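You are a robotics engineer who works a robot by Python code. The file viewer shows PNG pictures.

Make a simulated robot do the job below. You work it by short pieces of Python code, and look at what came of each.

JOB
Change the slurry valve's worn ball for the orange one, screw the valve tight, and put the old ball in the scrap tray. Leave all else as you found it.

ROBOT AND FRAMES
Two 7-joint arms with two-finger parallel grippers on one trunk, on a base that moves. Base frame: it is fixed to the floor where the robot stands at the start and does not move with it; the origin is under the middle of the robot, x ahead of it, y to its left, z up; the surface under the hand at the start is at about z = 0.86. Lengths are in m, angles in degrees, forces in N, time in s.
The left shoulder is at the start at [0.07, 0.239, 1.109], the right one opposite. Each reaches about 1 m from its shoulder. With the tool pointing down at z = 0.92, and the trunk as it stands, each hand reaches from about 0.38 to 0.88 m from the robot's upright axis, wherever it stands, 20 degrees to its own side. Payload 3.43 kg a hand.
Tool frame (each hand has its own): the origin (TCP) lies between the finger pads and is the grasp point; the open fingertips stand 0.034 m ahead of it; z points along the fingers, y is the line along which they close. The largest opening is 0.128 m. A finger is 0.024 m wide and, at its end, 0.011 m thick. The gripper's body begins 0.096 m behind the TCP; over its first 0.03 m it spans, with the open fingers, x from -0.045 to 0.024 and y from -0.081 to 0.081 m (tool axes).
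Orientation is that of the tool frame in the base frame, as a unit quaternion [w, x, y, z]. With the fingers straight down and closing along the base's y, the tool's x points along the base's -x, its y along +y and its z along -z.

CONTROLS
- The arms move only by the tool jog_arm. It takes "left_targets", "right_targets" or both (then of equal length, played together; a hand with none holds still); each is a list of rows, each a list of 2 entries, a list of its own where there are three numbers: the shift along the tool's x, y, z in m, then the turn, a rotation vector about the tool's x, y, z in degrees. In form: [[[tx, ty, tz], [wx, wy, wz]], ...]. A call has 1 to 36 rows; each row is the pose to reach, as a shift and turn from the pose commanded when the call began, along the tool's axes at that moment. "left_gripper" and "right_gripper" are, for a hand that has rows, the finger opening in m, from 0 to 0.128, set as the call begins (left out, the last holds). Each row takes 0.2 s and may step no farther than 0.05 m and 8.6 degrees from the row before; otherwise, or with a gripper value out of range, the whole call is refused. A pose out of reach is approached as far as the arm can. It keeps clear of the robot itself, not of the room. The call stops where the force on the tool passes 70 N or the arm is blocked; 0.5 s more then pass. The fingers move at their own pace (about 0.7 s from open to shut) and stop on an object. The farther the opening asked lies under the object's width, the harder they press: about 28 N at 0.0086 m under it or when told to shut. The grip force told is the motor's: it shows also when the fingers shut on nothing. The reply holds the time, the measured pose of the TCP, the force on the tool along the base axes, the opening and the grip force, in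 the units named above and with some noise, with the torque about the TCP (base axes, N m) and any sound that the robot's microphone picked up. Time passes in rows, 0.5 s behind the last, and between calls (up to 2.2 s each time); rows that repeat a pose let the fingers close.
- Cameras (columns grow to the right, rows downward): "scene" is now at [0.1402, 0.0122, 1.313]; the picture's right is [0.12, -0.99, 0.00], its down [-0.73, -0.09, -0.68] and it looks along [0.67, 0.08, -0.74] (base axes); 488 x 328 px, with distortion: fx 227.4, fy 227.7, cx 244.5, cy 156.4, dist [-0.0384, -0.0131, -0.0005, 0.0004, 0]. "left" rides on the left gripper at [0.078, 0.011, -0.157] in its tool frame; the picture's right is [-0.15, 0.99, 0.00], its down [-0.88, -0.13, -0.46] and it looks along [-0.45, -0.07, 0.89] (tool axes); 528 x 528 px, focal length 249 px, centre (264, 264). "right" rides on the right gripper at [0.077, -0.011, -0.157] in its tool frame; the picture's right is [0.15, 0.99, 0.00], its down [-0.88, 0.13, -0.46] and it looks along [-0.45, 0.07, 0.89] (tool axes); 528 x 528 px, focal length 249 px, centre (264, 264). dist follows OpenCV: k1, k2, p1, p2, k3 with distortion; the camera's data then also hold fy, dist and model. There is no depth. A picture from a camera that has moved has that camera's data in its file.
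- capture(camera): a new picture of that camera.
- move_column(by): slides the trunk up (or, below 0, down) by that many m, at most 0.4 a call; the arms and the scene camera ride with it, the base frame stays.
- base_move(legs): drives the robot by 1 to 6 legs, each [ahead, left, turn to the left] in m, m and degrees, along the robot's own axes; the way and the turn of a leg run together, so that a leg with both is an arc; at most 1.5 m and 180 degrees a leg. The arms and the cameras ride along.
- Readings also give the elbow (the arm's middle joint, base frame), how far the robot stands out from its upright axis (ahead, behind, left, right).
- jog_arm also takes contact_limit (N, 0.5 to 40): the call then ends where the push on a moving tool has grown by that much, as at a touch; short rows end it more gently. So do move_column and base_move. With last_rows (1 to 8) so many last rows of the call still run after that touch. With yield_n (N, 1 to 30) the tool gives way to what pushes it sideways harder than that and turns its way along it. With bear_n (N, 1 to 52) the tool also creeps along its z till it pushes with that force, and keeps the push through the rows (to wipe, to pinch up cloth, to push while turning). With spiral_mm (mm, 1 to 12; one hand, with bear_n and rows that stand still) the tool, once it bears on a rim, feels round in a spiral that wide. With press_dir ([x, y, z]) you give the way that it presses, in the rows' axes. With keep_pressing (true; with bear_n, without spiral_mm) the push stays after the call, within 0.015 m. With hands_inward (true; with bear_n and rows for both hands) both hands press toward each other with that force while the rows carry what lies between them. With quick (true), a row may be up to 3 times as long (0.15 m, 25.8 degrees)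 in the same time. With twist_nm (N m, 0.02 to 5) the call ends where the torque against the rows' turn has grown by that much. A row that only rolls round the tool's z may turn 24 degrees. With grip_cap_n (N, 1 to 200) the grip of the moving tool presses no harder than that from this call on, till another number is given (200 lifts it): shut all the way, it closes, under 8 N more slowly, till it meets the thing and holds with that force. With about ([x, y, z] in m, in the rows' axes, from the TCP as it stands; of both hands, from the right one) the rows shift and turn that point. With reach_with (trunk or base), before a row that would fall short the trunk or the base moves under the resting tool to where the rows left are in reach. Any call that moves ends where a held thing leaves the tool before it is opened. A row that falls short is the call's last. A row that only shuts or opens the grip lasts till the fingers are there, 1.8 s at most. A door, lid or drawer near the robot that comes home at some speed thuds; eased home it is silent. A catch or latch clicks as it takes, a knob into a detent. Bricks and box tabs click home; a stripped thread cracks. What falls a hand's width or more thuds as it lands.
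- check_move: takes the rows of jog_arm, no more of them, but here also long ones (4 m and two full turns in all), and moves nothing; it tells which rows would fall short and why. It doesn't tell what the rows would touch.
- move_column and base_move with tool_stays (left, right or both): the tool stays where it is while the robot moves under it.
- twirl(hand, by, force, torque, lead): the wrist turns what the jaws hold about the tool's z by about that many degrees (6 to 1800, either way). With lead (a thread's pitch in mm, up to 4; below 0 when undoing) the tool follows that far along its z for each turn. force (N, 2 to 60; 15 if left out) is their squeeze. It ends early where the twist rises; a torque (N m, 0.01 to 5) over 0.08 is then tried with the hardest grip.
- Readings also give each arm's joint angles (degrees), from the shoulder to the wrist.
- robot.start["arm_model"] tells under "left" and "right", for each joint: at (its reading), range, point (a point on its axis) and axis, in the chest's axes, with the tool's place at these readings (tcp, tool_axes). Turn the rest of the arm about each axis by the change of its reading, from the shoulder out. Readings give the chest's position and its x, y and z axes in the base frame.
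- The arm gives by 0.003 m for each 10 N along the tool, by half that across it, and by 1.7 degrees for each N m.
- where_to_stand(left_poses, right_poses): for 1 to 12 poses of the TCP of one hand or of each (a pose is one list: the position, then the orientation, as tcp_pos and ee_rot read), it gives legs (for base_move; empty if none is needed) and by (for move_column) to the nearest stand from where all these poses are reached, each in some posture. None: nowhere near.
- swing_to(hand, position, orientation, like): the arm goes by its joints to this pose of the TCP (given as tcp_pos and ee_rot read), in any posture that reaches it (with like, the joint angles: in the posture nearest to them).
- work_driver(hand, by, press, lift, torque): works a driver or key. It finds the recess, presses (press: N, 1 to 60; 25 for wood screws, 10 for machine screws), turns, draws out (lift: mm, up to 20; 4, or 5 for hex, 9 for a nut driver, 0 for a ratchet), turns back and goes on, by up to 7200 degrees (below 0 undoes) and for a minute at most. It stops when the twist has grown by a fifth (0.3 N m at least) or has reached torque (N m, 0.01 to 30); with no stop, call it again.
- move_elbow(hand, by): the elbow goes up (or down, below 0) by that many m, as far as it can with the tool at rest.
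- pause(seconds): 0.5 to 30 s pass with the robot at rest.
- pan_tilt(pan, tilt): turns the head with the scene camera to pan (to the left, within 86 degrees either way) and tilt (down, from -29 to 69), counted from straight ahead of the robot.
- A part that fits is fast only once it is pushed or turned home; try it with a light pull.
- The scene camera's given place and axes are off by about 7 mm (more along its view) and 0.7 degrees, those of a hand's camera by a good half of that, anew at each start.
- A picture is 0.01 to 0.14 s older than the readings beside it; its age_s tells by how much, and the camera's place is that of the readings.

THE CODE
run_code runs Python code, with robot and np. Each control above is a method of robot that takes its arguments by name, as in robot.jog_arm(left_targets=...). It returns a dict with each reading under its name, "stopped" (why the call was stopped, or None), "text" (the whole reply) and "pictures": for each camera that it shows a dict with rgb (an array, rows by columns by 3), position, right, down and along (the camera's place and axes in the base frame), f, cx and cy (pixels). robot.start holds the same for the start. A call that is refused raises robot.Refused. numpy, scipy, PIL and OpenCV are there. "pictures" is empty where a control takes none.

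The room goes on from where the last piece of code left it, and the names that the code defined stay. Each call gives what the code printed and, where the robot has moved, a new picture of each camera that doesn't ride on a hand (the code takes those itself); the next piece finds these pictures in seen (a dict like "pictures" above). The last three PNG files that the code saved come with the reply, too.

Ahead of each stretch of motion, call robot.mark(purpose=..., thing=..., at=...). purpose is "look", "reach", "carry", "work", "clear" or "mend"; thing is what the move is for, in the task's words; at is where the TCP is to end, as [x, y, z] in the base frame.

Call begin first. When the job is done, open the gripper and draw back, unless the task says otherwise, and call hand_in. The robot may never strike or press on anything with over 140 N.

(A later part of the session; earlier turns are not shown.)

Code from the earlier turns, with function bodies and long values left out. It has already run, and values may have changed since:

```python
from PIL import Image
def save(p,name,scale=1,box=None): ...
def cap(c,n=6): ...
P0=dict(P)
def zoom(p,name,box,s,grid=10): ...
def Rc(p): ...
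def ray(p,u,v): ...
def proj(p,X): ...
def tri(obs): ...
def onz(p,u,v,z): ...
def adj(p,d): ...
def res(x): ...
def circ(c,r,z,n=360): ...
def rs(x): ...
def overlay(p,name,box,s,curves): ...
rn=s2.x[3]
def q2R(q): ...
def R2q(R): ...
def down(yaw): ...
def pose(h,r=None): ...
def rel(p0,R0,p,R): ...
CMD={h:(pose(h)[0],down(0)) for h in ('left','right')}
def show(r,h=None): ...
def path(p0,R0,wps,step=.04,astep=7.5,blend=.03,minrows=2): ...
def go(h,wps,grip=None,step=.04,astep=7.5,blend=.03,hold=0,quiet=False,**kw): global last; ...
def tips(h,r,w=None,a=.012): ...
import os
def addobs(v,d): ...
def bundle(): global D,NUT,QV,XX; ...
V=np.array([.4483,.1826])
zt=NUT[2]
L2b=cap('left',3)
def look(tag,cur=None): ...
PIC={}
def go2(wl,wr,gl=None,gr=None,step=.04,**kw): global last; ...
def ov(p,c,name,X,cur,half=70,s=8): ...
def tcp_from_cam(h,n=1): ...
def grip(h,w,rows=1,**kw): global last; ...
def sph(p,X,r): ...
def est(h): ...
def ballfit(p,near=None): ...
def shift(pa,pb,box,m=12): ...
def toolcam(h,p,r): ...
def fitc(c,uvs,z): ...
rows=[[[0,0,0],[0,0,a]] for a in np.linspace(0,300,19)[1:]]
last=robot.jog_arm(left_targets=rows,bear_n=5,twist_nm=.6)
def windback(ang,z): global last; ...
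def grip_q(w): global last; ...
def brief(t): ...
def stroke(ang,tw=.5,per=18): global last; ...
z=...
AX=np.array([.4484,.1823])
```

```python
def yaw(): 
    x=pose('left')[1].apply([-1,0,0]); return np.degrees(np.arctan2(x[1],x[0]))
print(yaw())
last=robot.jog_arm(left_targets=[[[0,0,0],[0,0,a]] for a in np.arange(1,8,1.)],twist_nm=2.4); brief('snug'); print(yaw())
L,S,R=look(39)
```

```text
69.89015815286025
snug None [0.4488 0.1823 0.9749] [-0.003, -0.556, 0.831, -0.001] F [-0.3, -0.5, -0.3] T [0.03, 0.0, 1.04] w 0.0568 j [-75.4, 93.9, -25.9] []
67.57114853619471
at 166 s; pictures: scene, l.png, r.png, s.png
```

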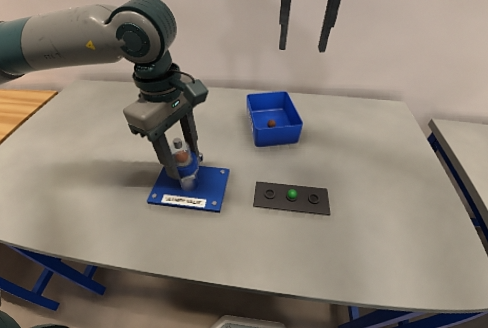

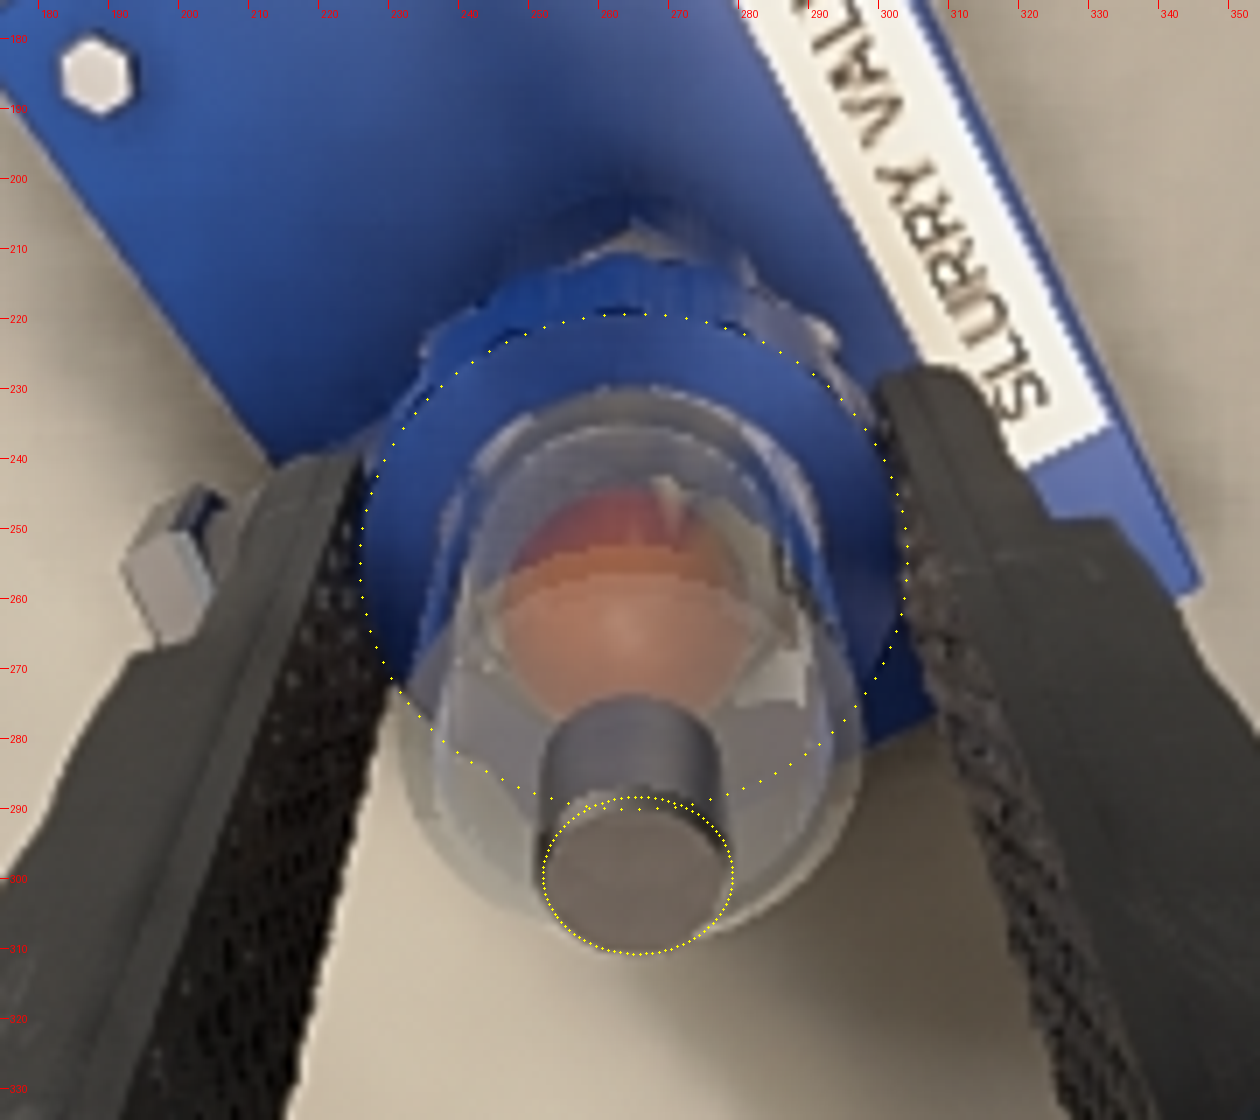

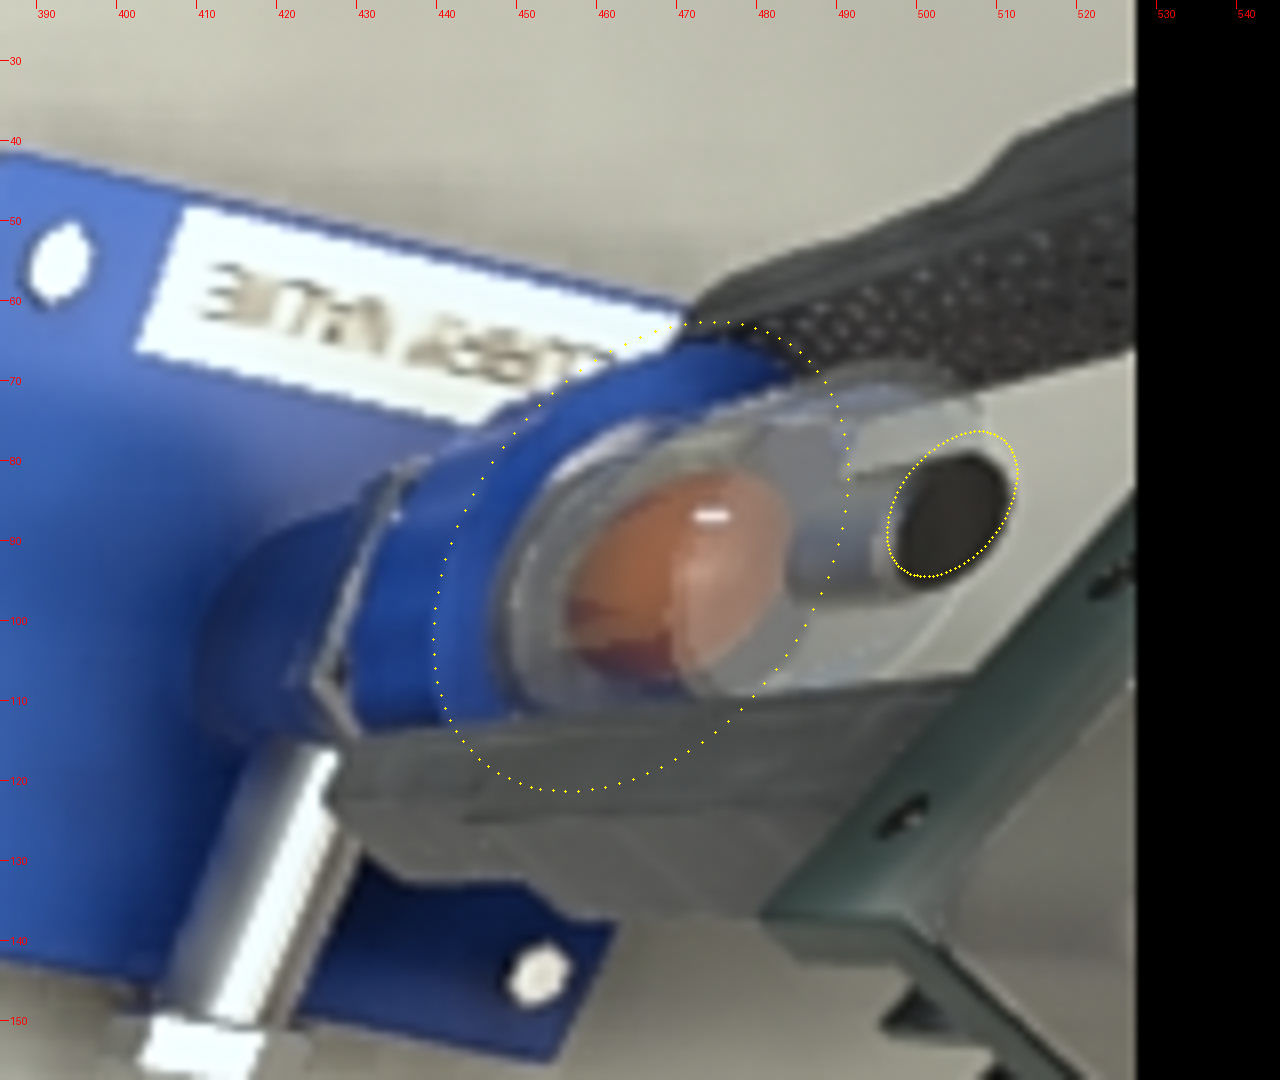

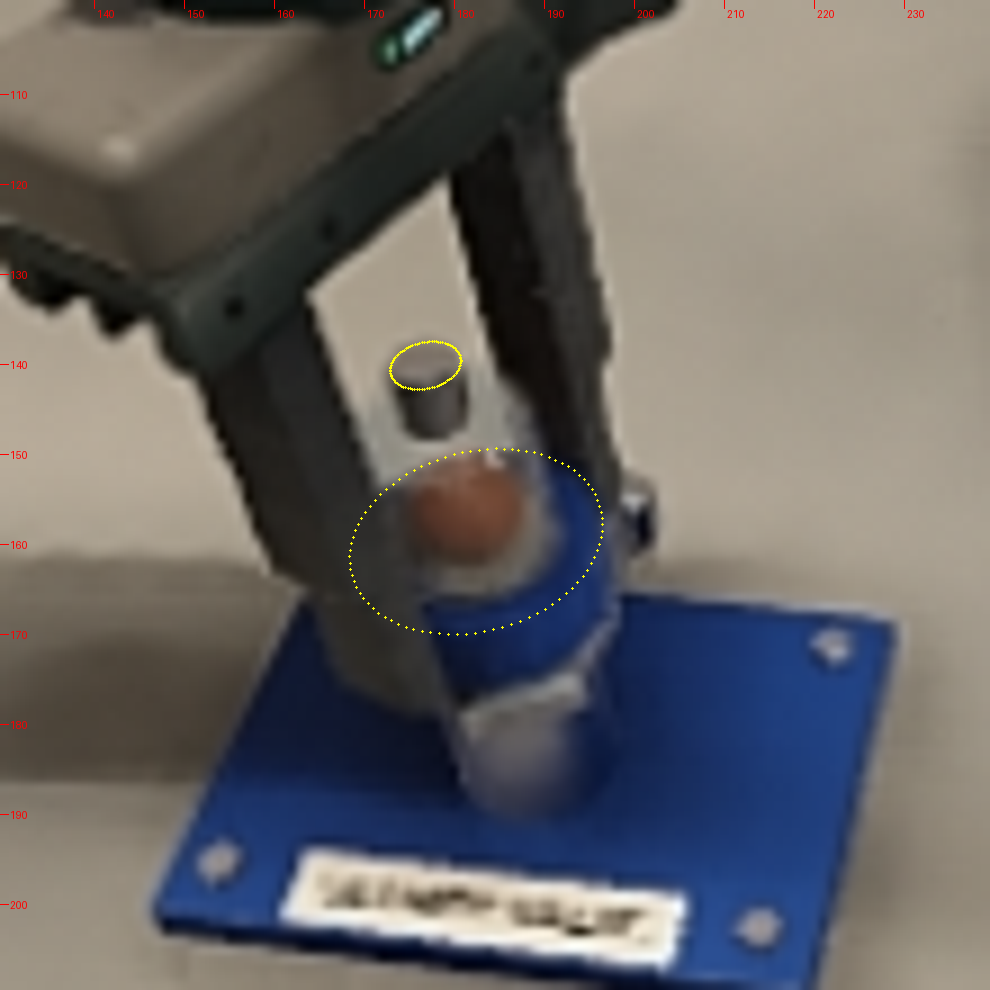

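```python
last=robot.jog_arm(left_targets=[[[0,0,0],[0,0,a]] for a in np.arange(1,5,1.)]); brief('snug'); print(yaw())
L=cap('left'); PIC[40]=(L,)
zoom(L,'l.png',(220,195,310,245),13); zoom(PIC[39][0],'l0.png',(220,195,310,245),13); zoom(L2b,'l1.png',(220,195,310,245),13)
```

```text
snug None [0.4488 0.1828 0.9755] [-0.003, -0.526, 0.851, -0.002] F [0.9, -0.5, -0.6] T [0.05, 0.0, 1.02] w 0.0577 j [-75.6, 94.2, -29.8] []
63.44006908917408
at 168 s; pictures: scene, l.png, l0.png, l1.png
```

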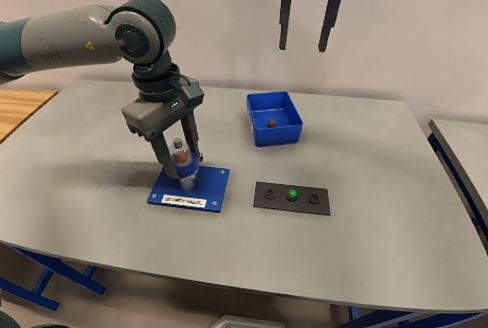

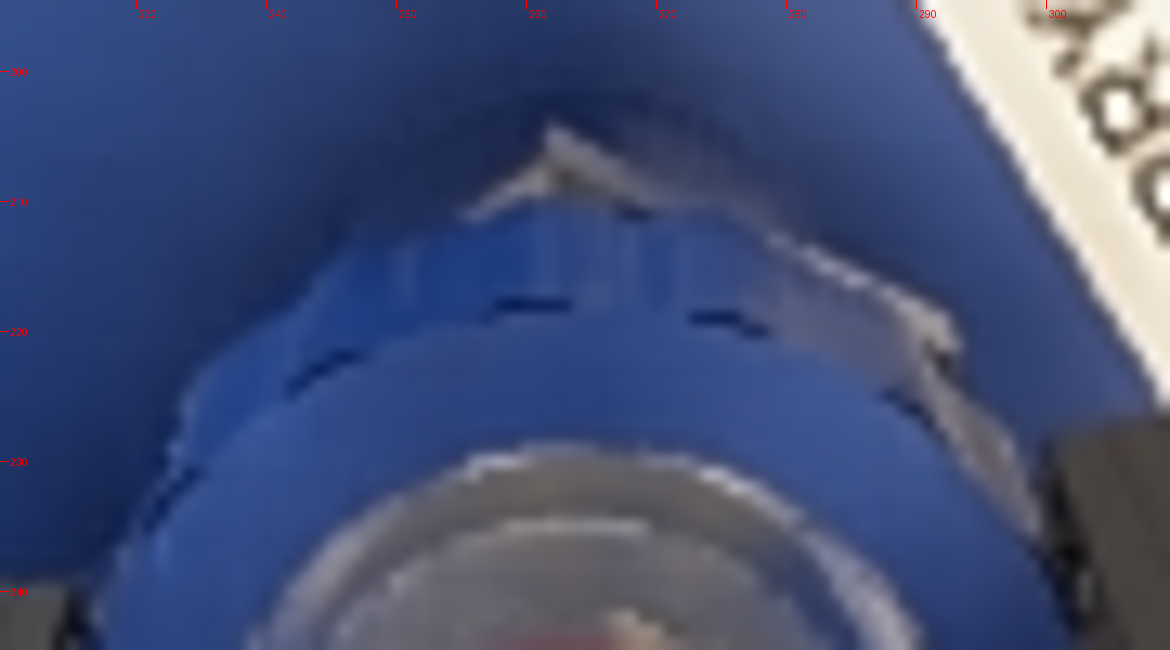

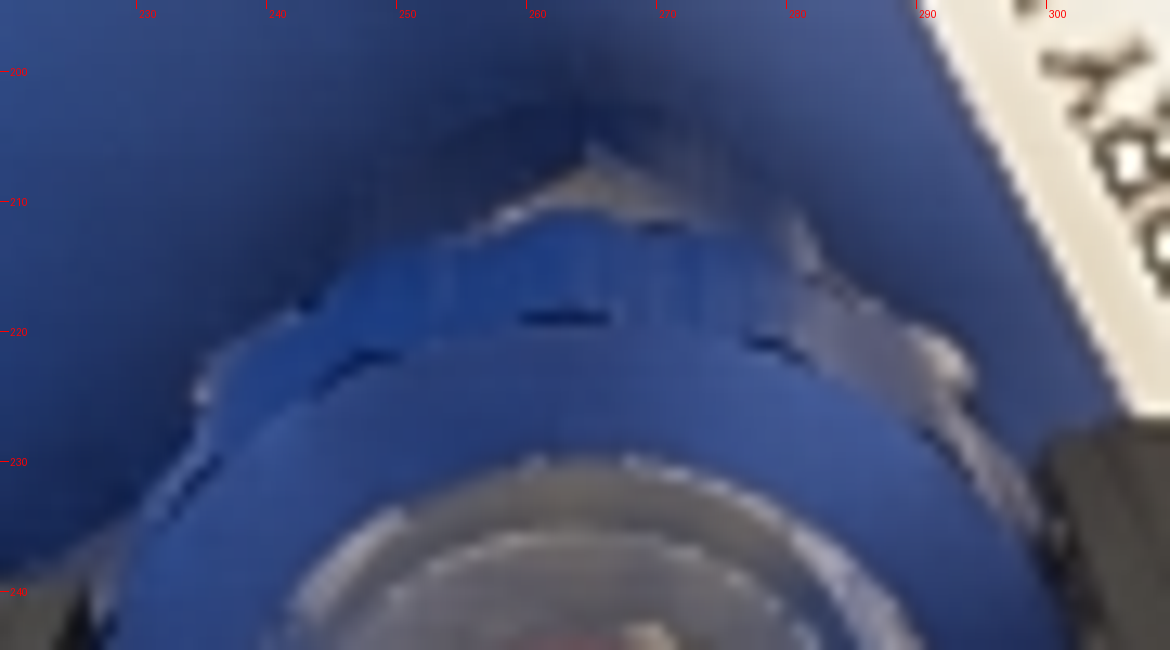

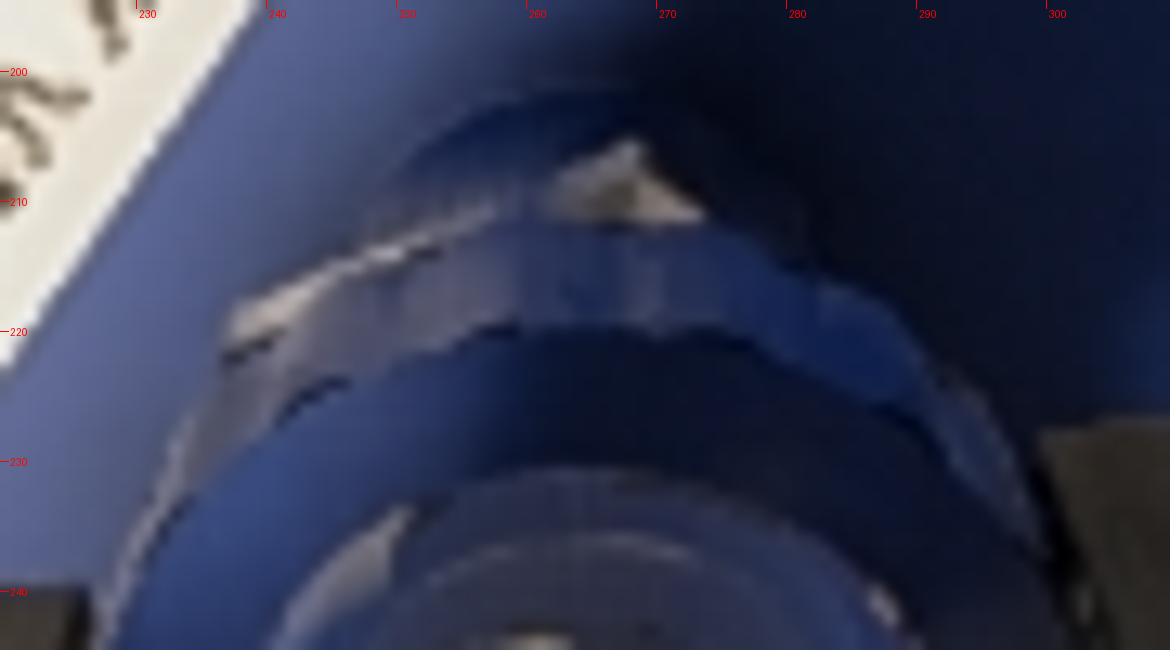

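```python
robot.mark(purpose='clear',thing="slurry valve's nut",at=[.52,.36,1.10])
grip_q(.085)
CMD['left']=(est('left'),pose('left')[1])
go('left',[([*V,1.095],down(45)),([.52,.36,1.10],down(0))],step=.035,blend=.03)
L,S,R=cap('left'),cap('scene'),cap('right')
cur=[circ(V,rn,zt),circ(V,.0075,zt+.055)]
ov(L,'left','l.png',[*V,.95],cur,80,7)
a=Image.new('RGB',(1400,760))
zoom(P0['scene'],'t1.png',(150,125,220,200),10);zoom(S,'t2.png',(150,125,220,200),10)
a.paste(Image.open('t1.png'),(0,0));a.paste(Image.open('t2.png'),(700,0));os.remove('t1.png');os.remove('t2.png');a.save('s.png')
save(R,'r.png',3,(170,10,528,300))
```

```text
grip None [0.4488 0.1817 0.975 ] [-0.003, -0.513, 0.858, -0.003] F [-0.1, 0.0, 0.5] T [0.01, 0.01, -0.01] w 0.0846 j [-75.6, 94.3, -31.6] []
stopped: None
time_s: 171.2
left_tcp_pos: [0.5204, 0.3594, 1.0997]
left_ee_rot: [-0.001, 0.001, 1.0, 0.003]
left_force: [0.3, -0.3, -0.7]
left_ft_torque: [-0.01, 0.02, 0.04]
left_width: 0.0846
left_grip_force: 0.1
left_joint angles: [119.4, 58.4, -92.9, 106.9, -68.6, 106.7, -128.8]
left_elbow: [0.2905, 0.588, 1.2326]
left joints allow a turn about the tool's z of: [40.0, -310.0]
trunk travel left (down, up): [-0.59, 0.35]
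robot x, y, heading: [-0.0005, 0.0025, 0.1]
chest position: [0.0032, 0.0021, 1.1088]
at 171 s; pictures: scene, l.png, s.png, r.png
```

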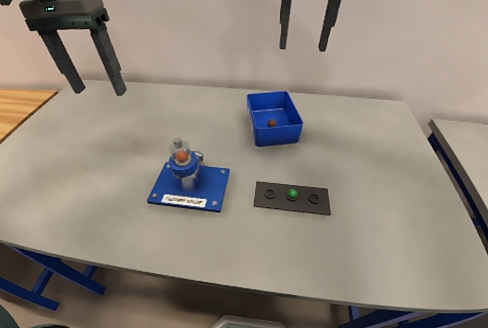

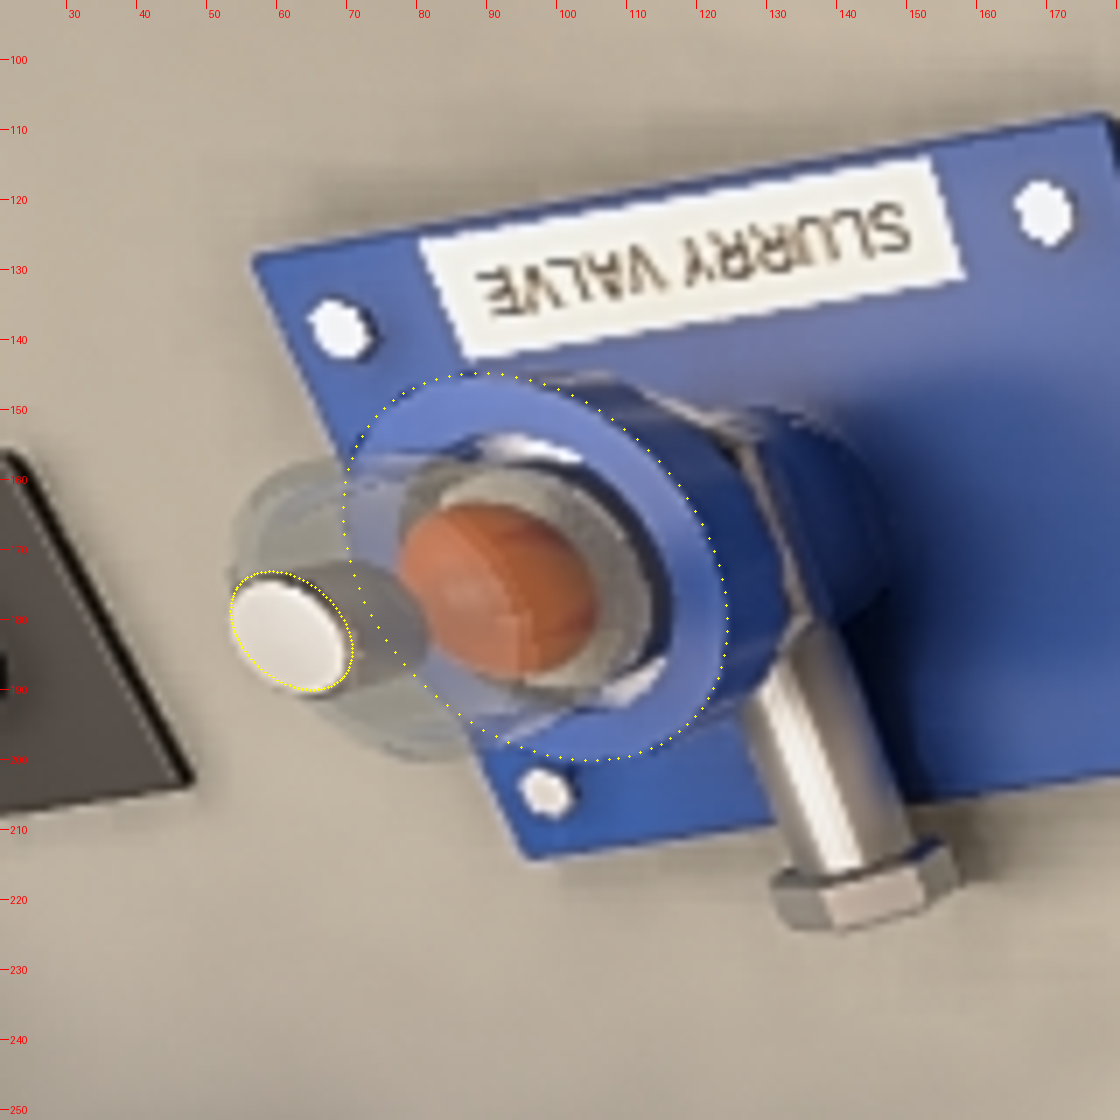

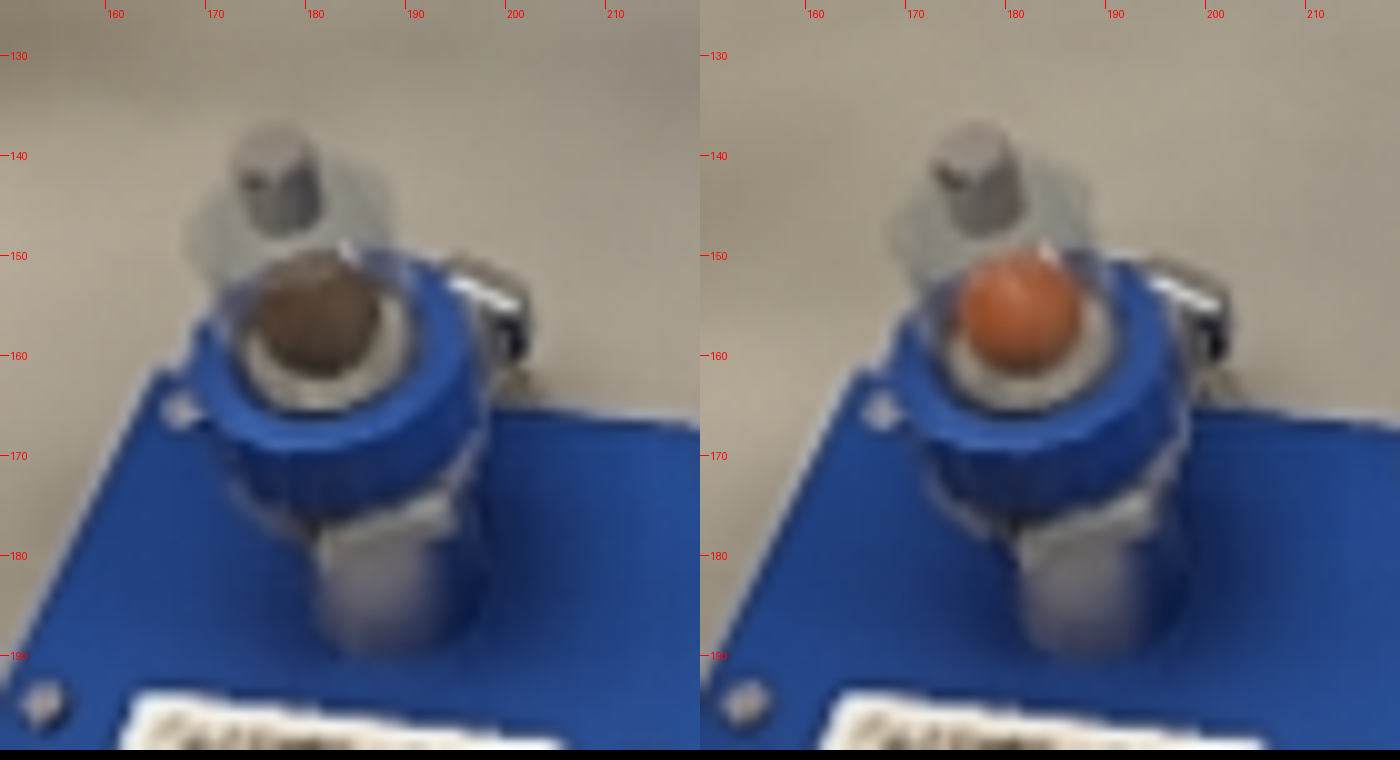

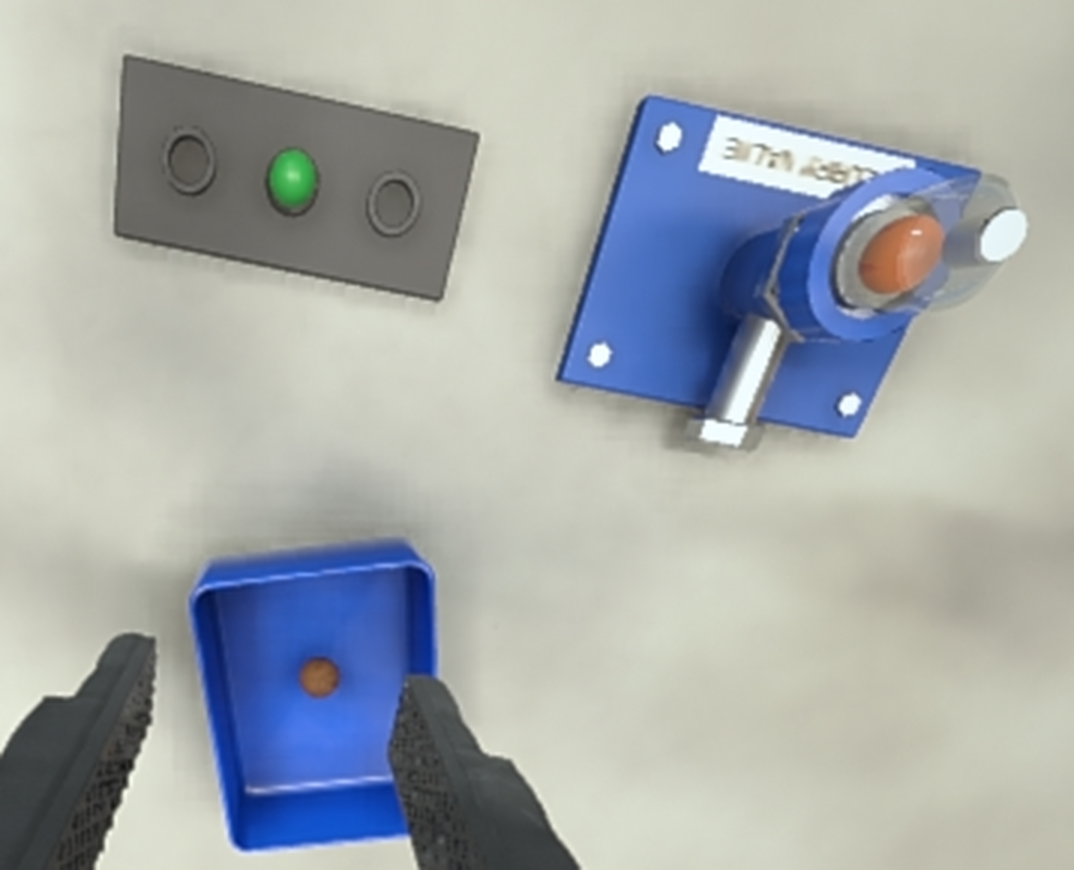

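Request:
hand_in()

```text
Handed in.
```

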